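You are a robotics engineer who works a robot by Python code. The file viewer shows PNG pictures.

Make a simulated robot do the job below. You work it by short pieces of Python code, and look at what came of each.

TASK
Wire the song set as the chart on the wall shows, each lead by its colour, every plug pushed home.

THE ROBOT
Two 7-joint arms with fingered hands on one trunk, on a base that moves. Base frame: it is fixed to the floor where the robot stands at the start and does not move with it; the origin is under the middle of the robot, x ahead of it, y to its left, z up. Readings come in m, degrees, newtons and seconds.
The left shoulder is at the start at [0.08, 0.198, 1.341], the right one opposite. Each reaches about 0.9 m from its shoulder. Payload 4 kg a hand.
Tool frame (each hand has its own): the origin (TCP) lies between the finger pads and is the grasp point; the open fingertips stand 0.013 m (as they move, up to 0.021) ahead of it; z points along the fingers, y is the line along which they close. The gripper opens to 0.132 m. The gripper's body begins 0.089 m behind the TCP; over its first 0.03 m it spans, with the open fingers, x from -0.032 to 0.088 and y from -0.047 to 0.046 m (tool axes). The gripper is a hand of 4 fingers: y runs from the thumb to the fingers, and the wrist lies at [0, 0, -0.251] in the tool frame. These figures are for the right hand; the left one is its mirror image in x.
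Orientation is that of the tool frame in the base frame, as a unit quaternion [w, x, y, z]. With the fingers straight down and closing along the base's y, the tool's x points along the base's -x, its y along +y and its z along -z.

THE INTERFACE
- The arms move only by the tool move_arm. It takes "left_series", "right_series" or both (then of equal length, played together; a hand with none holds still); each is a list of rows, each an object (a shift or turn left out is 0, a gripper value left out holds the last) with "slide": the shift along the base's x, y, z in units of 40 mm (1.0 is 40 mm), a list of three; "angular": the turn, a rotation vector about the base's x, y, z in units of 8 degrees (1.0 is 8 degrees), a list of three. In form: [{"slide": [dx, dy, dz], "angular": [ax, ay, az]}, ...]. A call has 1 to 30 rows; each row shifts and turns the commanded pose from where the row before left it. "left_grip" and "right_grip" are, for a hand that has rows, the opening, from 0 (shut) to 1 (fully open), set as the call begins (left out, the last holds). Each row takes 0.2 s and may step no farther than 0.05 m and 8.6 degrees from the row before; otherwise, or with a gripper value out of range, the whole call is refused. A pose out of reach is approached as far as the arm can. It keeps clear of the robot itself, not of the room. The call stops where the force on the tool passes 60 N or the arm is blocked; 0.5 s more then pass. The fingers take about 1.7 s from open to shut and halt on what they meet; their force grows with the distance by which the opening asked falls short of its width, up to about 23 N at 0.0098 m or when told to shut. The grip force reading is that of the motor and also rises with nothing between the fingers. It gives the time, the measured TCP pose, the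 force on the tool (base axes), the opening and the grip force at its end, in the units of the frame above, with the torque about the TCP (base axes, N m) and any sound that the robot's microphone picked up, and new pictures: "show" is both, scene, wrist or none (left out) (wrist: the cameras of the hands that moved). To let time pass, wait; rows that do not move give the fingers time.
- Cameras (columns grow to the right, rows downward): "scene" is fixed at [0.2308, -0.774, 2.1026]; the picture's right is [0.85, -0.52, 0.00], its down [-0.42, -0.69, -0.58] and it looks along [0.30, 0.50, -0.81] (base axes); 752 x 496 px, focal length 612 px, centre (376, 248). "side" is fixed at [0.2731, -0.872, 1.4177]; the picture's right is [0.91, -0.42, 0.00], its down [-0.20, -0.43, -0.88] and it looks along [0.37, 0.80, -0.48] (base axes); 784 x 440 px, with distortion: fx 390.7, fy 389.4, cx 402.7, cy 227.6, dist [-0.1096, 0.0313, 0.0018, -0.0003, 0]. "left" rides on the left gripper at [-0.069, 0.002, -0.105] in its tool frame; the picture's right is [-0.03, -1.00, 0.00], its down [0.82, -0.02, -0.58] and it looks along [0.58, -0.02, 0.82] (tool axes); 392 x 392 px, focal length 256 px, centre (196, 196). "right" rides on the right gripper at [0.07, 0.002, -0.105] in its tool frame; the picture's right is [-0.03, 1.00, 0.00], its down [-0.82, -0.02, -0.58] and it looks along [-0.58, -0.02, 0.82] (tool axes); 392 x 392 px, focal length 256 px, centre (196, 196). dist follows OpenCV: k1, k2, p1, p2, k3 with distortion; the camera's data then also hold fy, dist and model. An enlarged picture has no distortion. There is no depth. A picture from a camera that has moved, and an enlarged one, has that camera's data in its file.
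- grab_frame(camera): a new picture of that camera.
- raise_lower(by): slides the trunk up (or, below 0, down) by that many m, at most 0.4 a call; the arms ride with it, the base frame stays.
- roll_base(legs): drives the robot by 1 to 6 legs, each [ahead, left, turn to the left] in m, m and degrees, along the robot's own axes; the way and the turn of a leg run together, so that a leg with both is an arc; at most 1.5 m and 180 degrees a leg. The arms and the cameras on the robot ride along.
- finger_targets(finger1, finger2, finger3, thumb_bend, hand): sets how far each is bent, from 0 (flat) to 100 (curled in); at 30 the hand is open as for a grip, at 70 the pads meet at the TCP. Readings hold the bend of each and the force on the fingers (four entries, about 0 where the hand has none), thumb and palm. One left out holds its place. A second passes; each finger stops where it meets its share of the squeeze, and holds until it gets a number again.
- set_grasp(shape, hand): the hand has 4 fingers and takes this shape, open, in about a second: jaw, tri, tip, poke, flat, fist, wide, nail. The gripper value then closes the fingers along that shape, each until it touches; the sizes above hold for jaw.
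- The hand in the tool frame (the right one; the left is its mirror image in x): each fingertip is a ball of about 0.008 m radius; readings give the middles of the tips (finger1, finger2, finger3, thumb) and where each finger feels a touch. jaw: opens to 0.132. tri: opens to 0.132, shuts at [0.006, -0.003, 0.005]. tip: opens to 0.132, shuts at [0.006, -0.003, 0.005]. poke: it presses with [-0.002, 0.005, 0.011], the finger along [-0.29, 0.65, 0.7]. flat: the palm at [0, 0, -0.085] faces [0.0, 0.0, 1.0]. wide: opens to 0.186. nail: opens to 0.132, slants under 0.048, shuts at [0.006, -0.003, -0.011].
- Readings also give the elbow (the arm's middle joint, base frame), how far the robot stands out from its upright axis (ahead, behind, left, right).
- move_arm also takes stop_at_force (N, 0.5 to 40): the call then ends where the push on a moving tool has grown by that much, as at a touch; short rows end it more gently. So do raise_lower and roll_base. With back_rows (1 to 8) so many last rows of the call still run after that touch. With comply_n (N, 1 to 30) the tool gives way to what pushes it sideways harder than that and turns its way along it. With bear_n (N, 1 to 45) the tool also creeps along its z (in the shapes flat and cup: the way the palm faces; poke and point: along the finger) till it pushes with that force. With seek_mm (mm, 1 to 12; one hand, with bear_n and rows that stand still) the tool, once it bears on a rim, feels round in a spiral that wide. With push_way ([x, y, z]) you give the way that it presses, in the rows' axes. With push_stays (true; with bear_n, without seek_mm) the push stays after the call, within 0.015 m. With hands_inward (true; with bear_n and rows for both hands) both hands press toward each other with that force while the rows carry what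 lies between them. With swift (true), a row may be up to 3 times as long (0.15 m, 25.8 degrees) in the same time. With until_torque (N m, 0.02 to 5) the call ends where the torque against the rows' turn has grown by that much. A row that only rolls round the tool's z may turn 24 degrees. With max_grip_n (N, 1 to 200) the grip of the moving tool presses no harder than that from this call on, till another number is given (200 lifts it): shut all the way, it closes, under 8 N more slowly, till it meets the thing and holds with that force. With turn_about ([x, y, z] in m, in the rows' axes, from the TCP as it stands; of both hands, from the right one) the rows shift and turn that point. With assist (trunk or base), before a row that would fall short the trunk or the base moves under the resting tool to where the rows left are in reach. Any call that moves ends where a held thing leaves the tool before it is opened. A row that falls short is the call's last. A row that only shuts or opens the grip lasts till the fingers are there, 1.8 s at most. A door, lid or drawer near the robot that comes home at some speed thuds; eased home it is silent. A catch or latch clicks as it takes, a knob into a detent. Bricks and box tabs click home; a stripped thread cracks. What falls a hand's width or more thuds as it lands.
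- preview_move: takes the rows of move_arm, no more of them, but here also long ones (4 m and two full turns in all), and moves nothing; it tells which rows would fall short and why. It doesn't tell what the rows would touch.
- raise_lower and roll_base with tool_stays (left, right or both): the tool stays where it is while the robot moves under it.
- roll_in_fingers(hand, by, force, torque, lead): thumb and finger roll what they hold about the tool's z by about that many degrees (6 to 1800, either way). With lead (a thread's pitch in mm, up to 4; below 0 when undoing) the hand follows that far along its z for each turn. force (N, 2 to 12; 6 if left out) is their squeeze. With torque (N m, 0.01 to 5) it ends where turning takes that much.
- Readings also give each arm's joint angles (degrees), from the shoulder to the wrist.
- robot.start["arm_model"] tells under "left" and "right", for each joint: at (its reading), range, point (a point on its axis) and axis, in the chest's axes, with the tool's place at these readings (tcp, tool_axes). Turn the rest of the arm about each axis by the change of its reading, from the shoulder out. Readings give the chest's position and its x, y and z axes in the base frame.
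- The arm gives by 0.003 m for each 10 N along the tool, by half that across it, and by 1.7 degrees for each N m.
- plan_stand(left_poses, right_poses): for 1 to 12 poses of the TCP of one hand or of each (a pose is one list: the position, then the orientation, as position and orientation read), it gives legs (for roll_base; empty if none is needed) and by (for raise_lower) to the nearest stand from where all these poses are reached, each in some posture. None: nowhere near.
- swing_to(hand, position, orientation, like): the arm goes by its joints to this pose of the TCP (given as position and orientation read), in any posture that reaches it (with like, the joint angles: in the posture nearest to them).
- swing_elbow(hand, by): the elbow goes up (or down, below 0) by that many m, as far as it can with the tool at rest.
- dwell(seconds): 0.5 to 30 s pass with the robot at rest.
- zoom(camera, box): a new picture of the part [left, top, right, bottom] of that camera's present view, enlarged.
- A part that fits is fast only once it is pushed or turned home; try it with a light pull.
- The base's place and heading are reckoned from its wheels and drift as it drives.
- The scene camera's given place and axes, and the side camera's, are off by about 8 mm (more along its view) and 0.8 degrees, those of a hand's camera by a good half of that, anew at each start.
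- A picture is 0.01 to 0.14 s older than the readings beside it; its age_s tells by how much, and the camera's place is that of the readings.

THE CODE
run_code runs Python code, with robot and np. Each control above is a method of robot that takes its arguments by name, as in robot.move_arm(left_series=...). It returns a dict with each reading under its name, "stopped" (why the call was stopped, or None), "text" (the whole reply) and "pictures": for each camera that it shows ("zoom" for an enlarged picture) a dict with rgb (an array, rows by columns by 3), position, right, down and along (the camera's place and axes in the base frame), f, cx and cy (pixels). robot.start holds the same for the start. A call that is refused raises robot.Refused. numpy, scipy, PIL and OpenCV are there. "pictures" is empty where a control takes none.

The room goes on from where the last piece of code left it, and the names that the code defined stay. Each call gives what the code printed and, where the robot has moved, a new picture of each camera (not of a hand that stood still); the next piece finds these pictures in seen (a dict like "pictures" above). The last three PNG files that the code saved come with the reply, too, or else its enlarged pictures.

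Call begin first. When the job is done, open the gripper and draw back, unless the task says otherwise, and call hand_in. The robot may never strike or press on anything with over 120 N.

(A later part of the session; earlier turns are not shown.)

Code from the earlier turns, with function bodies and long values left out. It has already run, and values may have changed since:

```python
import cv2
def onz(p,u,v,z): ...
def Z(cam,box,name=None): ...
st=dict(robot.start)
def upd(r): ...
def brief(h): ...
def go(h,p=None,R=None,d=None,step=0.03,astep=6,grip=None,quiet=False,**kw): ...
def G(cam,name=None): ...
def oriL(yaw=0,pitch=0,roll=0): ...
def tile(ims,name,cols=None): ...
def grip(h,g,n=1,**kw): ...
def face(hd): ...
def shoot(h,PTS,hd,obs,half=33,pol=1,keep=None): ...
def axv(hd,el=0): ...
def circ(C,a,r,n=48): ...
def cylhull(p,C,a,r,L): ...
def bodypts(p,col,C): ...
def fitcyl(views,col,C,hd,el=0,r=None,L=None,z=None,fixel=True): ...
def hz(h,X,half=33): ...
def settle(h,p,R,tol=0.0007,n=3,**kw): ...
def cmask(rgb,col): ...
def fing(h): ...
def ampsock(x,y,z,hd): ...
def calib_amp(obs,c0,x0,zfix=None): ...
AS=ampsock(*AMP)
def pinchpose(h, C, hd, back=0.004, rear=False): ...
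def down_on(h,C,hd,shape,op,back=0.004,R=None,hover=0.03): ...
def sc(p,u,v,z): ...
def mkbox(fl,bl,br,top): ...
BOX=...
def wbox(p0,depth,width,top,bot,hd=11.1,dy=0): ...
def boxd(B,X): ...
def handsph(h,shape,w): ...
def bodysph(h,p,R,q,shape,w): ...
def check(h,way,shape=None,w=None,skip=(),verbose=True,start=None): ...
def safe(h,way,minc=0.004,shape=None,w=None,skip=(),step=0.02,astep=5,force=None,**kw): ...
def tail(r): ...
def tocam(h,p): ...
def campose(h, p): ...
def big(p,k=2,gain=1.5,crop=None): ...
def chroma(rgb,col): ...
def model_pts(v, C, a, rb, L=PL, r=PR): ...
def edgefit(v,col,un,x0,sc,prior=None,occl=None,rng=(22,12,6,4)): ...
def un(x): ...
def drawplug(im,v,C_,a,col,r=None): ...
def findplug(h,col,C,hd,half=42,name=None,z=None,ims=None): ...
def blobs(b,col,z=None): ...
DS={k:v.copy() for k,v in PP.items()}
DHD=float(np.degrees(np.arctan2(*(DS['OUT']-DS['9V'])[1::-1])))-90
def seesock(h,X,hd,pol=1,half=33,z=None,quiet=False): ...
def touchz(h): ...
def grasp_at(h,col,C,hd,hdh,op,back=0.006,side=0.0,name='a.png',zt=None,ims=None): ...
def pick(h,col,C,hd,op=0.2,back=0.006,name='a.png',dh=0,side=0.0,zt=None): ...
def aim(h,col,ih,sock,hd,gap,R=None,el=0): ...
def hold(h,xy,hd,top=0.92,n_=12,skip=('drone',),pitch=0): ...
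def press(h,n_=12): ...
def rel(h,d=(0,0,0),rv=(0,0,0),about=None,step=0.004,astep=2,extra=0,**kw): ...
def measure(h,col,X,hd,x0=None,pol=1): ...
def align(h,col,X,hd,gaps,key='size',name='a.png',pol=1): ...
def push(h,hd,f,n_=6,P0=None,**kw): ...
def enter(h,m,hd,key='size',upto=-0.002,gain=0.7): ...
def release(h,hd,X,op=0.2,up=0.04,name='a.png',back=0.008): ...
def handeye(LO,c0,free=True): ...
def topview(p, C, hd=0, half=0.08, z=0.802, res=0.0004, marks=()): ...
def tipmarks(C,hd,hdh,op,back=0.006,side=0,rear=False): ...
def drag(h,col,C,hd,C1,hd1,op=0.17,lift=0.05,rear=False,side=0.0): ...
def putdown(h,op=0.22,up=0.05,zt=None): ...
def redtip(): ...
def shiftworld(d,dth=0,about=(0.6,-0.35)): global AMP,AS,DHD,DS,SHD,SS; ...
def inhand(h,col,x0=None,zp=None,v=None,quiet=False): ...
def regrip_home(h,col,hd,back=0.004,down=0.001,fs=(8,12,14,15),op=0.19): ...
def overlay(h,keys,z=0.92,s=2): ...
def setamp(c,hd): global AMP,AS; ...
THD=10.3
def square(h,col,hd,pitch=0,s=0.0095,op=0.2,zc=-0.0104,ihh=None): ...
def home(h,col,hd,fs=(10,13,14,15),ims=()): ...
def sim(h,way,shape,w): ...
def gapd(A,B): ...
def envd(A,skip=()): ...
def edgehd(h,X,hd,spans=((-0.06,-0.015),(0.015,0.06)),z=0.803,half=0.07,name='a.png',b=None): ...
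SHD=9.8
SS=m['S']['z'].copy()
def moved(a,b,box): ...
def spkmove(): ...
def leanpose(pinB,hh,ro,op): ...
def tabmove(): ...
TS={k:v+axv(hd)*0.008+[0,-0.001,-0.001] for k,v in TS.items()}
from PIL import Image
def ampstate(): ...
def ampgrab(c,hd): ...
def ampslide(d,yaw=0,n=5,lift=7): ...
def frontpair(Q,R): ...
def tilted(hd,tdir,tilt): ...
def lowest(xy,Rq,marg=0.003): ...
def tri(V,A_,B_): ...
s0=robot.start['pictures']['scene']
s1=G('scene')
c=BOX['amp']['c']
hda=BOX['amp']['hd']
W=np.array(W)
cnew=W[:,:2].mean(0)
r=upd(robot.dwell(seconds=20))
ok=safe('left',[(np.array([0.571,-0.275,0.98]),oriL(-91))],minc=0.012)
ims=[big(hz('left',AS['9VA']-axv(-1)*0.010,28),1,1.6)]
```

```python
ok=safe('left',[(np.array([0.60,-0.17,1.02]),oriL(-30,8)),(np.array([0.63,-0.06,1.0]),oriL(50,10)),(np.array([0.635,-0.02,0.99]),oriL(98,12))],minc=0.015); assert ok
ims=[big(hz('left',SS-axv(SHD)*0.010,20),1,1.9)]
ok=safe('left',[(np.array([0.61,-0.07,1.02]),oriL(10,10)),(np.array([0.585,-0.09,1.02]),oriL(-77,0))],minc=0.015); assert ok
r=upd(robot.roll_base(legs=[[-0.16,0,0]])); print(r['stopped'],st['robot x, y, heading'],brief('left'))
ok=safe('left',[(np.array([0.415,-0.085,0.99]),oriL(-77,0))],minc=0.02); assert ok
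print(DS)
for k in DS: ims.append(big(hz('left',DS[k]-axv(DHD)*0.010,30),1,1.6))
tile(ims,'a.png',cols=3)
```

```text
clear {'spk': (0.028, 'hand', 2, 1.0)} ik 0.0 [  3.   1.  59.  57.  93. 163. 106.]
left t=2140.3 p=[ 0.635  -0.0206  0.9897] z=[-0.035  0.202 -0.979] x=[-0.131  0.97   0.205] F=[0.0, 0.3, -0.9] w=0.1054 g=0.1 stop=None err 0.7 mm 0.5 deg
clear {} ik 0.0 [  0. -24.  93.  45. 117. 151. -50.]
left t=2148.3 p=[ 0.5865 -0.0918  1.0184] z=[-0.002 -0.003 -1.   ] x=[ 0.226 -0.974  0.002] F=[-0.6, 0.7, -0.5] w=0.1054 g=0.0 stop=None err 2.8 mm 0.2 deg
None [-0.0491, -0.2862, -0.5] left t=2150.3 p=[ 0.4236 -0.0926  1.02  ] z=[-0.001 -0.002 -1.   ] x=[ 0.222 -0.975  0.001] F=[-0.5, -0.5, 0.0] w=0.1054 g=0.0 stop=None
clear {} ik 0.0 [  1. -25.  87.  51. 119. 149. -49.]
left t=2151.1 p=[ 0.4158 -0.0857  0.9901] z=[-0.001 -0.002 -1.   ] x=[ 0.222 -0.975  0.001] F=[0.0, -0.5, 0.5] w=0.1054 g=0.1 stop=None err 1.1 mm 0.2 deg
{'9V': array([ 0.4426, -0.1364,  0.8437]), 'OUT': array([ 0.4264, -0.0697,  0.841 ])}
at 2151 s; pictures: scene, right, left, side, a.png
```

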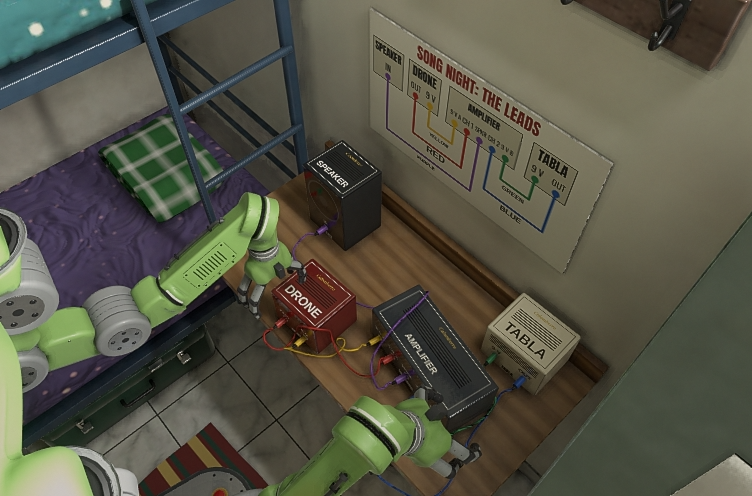

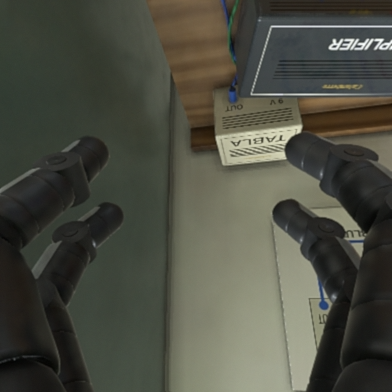

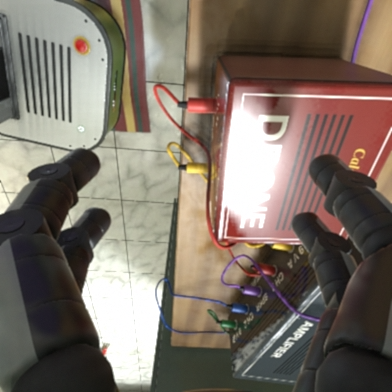

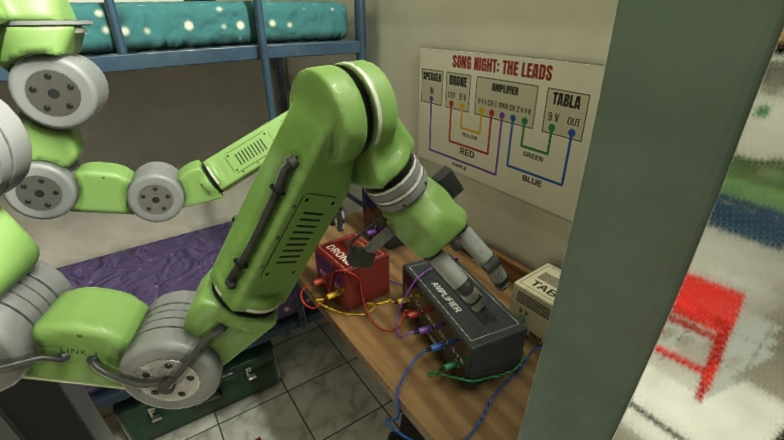

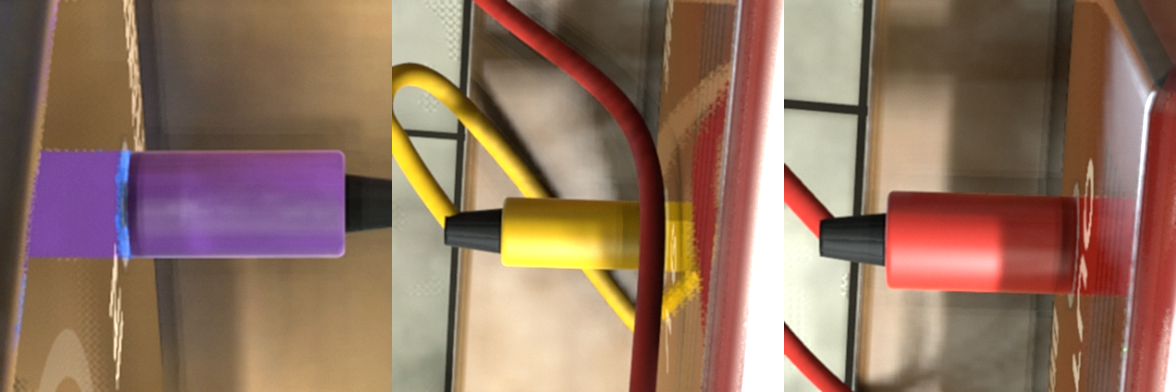

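```python
sp=ims[0]
out=[cv2.resize(sp[130:280,50:200],(392,392),interpolation=cv2.INTER_CUBIC)]
for p,Rl in[((0.405,-0.13,0.99),oriL(-77,0)),((0.428,-0.06,0.99),oriL(-77,0))]:
    ok=safe('left',[(np.array(p),Rl)],minc=0.02); assert ok
    out.append(big(hz('left',DS['9V']-axv(DHD)*0.004,20),1,1.6))
tile(out,'a.png')
```

```text
clear {} ik 0.0 [ -5. -27.  87.  55. 115. 154. -46.]
left t=2152.1 p=[ 0.4059 -0.1286  0.9895] z=[-0.     0.003 -1.   ] x=[ 0.232 -0.973 -0.003] F=[-0.1, 0.4, -0.5] w=0.1054 g=0.0 stop=None err 1.7 mm 0.4 deg
clear {} ik 0.0 [  5. -21.  85.  50. 117. 151. -54.]
left t=2153.5 p=[ 0.4289 -0.0602  0.99  ] z=[-0.006 -0.001 -1.   ] x=[ 0.223 -0.975 -0.001] F=[-0.2, 0.1, 0.2] w=0.1054 g=0.2 stop=None err 0.9 mm 0.3 deg
at 2153 s; pictures: scene, left, side, a.png
```

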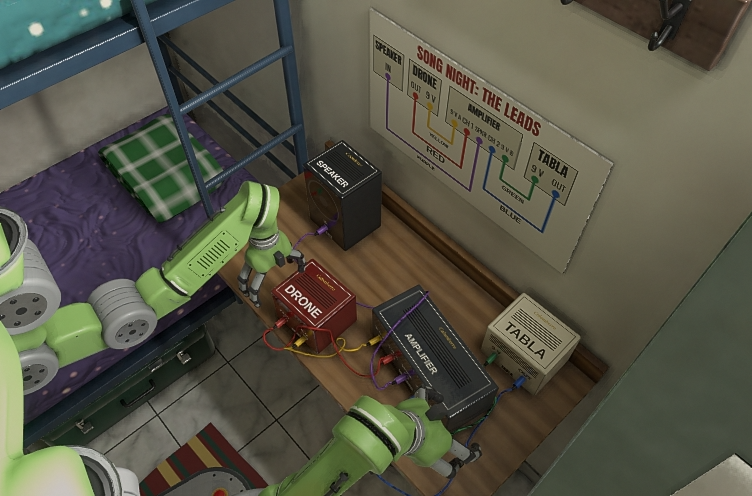

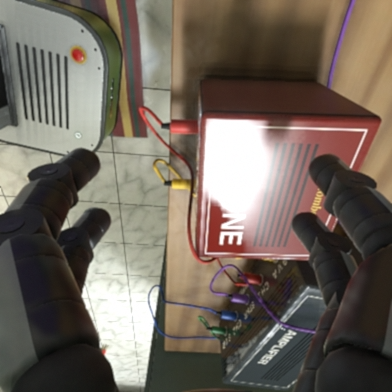

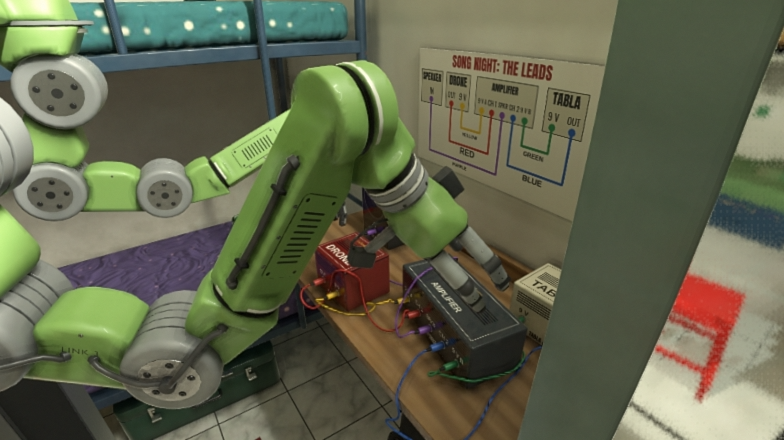

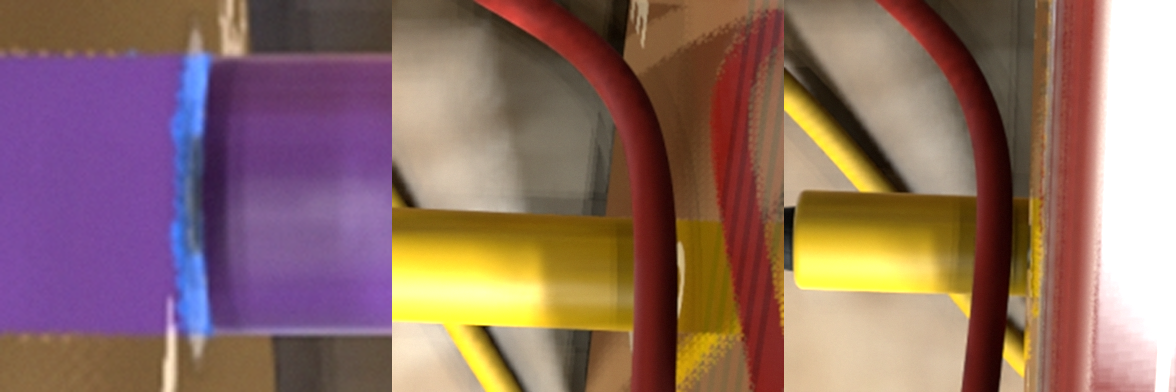

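```python
ok=safe('left',[(np.array([0.44,-0.15,1.01]),oriL(10,5)),(np.array([0.455,-0.235,0.96]),oriL(102,20))],minc=0.02); assert ok
out=[big(hz('left',DS['9V']-axv(DHD)*0.004,16),1,1.6)]
ok=safe('left',[(np.array([0.47,-0.20,1.02]),oriL(100,10))],minc=0.02); assert ok
r=upd(robot.roll_base(legs=[[0.13,0,0]])); print(r['stopped'],st['robot x, y, heading'],brief('left'))
ok=safe('left',[(np.array([0.645,-0.07,1.0]),oriL(100,15)),(np.array([0.655,-0.02,0.93]),oriL(100,22))],minc=0.012); assert ok
zk=hz('left',SS-axv(SHD)*0.004,20); out.append(big(zk,1,1.8)); print(zk['position'],SS)
tile(out,'a.png')
```

```text
clear {} ik 0.0 [-27.  10.  56.  40.  89. 163. 139.]
left t=2162.1 p=[ 0.4535 -0.2349  0.9584] z=[-0.072  0.337 -0.939] x=[-0.197  0.918  0.344] F=[0.3, -0.2, 0.2] w=0.1054 g=0.0 stop=None err 2.2 mm 0.2 deg
clear {} ik 0.0 [-18.   2.  72.  39.  98. 162. 132.]
left t=2163.5 p=[ 0.4688 -0.2001  1.0222] z=[-0.028  0.165 -0.986] x=[-0.167  0.972  0.167] F=[-0.1, -0.1, 0.1] w=0.1054 g=0.0 stop=None err 2.5 mm 0.5 deg
None [0.0798, -0.2872, -0.8] left t=2165.5 p=[ 0.6014 -0.2044  1.0214] z=[-0.029  0.163 -0.986] x=[-0.166  0.972  0.166] F=[0.2, 1.2, -0.7] w=0.1054 g=0.1 stop=None
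clear {'drone': (0.033, 'hand', 1, 0.8), 'spk': (0.029, 'hand', 1, 1.0)} ik 0.0 [ -1.  13.  49.  38. 111. 129. 141.]
left t=2169.8 p=[ 0.6552 -0.0217  0.9291] z=[-0.071  0.371 -0.926] x=[-0.167  0.911  0.378] F=[-1.0, 0.2, 0.4] w=0.1054 g=0.2 stop=None err 1.9 mm 0.5 deg
[ 0.6809 -0.132   1.0006] [0.6429 0.1119 0.841 ]
at 2170 s; pictures: scene, right, left, side, a.png
```

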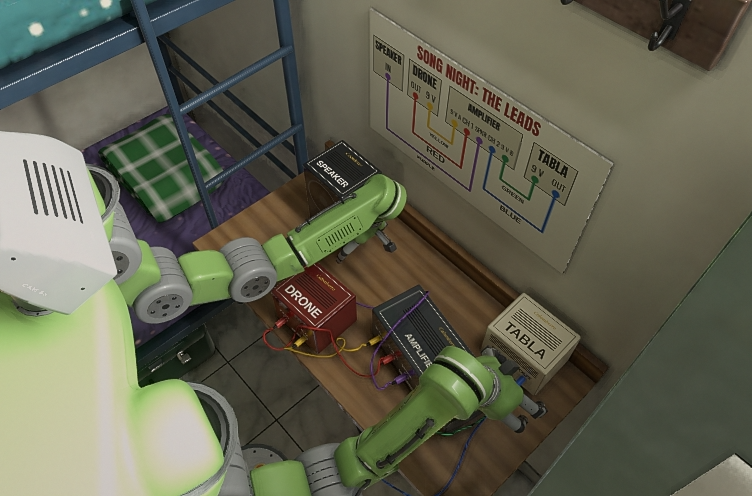

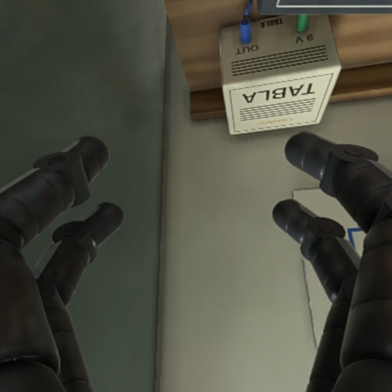

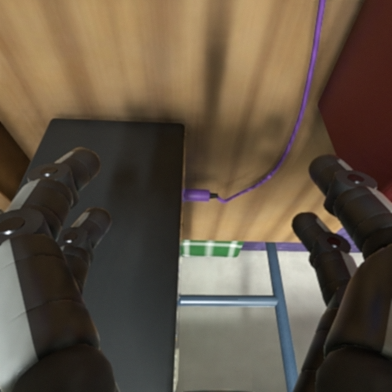

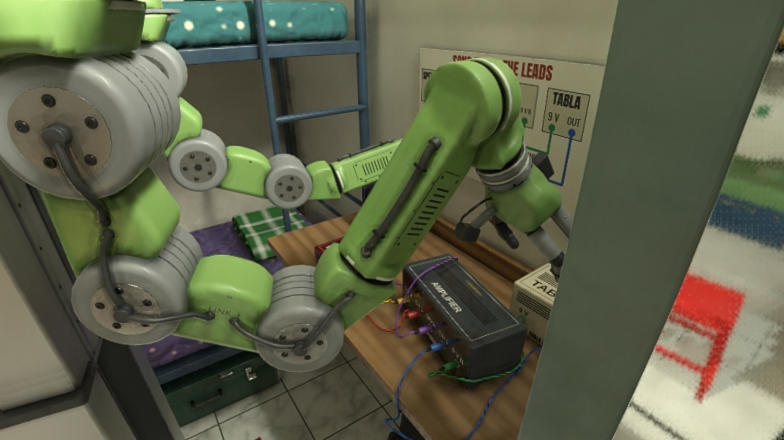

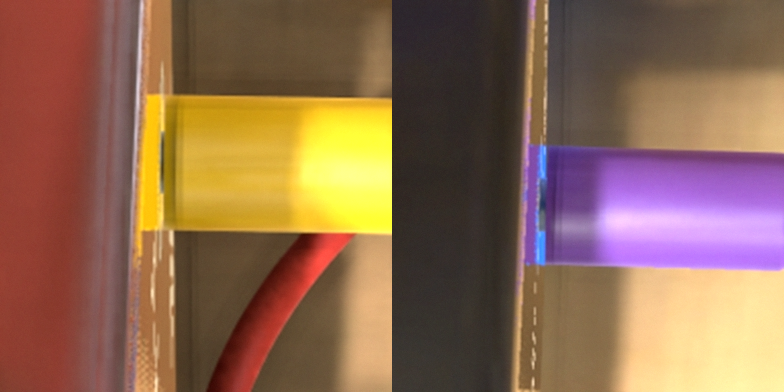

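```python
ok=safe('left',[(np.array([0.635,-0.07,1.03]),oriL(90,12)),(np.array([0.58,-0.06,1.08]),oriL(20,22)),(np.array([0.55,-0.04,1.14]),oriL(5,35))],minc=0.015); assert ok
r=upd(robot.roll_base(legs=[[-0.30,0,0]])); print(r['stopped'],st['robot x, y, heading'])
r=upd(robot.move_arm(left_series=[{}]*3,right_series=[{}]*3,left_grip=1.0,right_grip=1.0,max_grip_n=200)); print(brief('left')); print(brief('right'))
r=upd(robot.dwell(seconds=5)); tail(r)
s1=G('scene')
za=Z('scene',[240,130,610,470]); zb=Z('scene',[360,0,630,280]); zc=Z('side',[280,210,570,420])
Image.fromarray(big(za,1,1.6)).resize((1128,744)).save('a.png'); Image.fromarray(big(zb,1,1.3)).save('b.png'); Image.fromarray(big(zc,1,1.7)).resize((1176,664)).save('c.png')
for nm,box in[('amp',(405,330,450,385)),('drone',(284,280,330,322)),('tabla',(500,315,550,365)),('spk',(312,150,365,192))]: print(nm,moved(s0,s1,box))
```

```text
clear {'drone': (0.032, 'hand', 0, 0.14)} ik 0.0 [ 10. -36.  76. 103. 129. 140.  34.]
left t=2176.7 p=[ 0.5501 -0.0393  1.1396] z=[ 0.569  0.05  -0.821] x=[0.818 0.072 0.571] F=[0.0, 0.5, -0.8] w=0.1054 g=0.0 stop=None err 0.8 mm 0.2 deg
None [-0.2182, -0.2851, -1.2]
left t=2180.9 p=[ 0.2568 -0.0353  1.1396] z=[ 0.569  0.049 -0.821] x=[0.818 0.07  0.571] F=[-0.1, 1.6, 1.3] w=0.1321 g=0.1 stop=None
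right t=2180.9 p=[ 0.3344 -0.5651  1.1506] z=[ 0.567  0.    -0.824] x=[-0.824  0.006 -0.567] F=[0.5, 0.3, 0.3] w=0.1319 g=0.0 stop=None
  | stops so far: 2
amp (-8, -5, 0.82)
drone (-4, -1, 0.83)
tabla (2, -3, 0.78)
spk (0, 0, 1.0)
at 2186 s; pictures: scene, right, left, side, a.png, b.png, c.png
```

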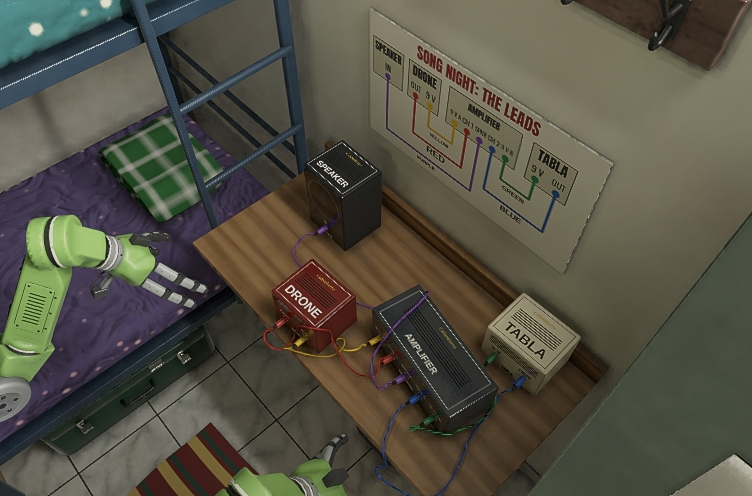

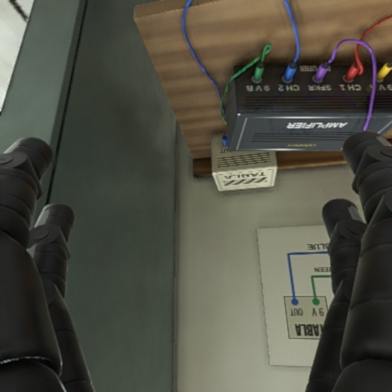

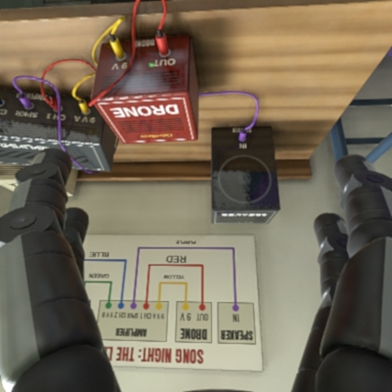

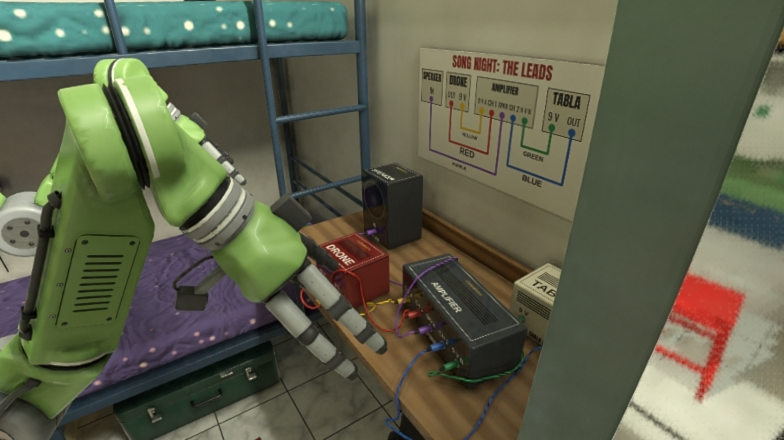

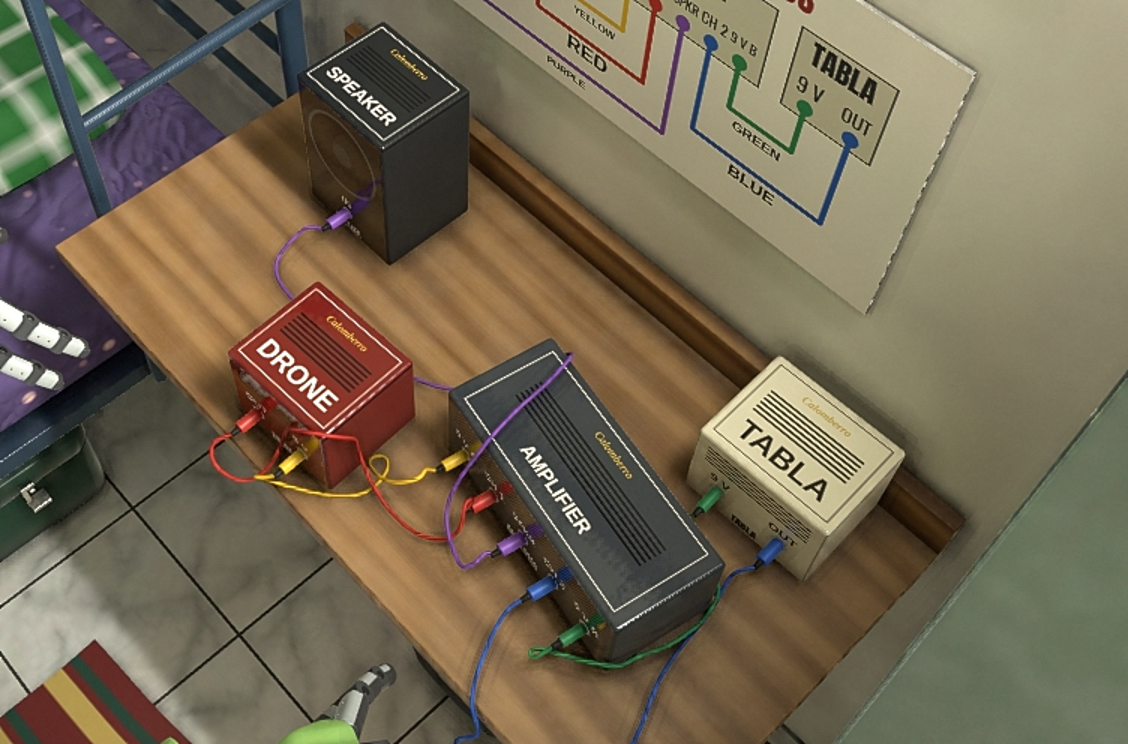

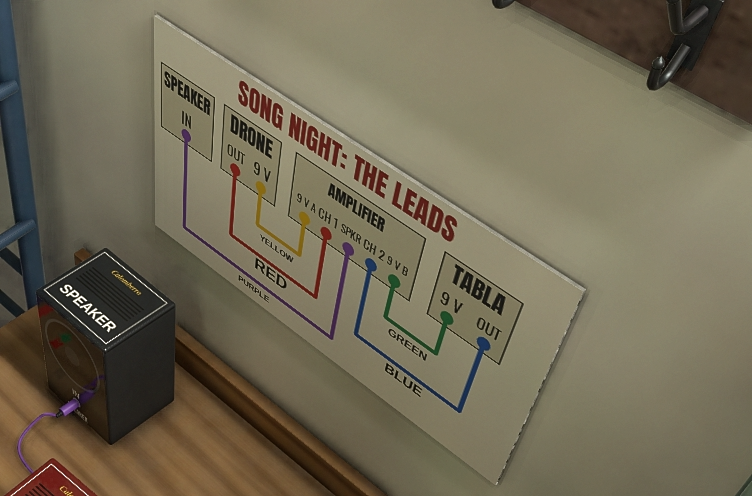

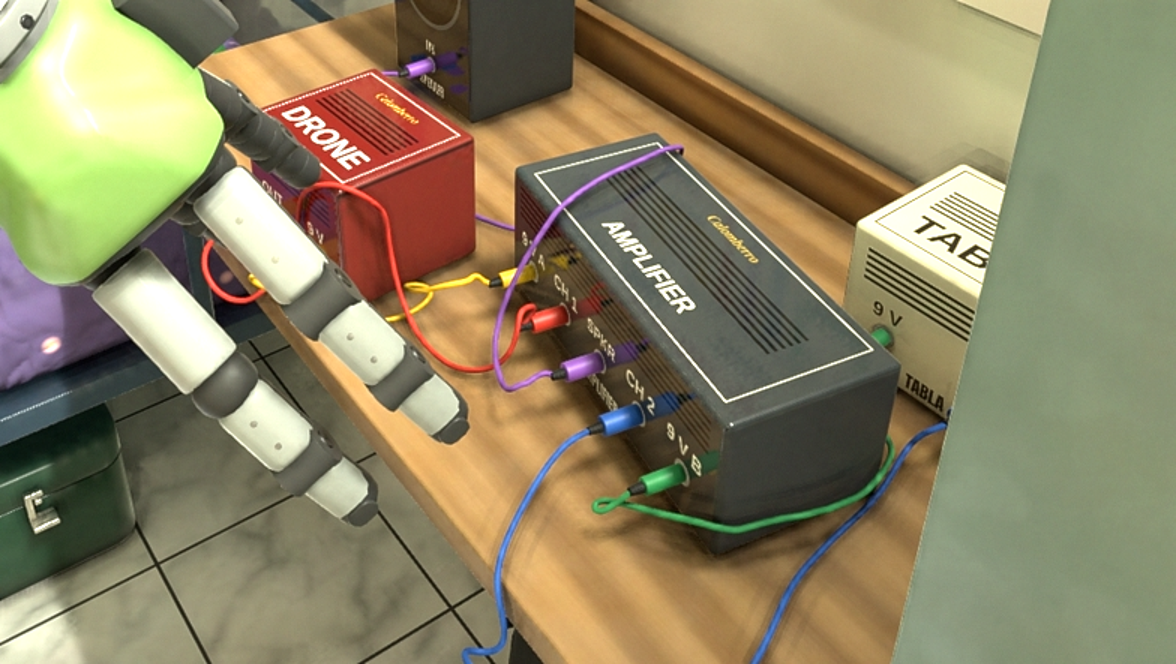

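Request:
hand_in()

```text
Handed in.
```

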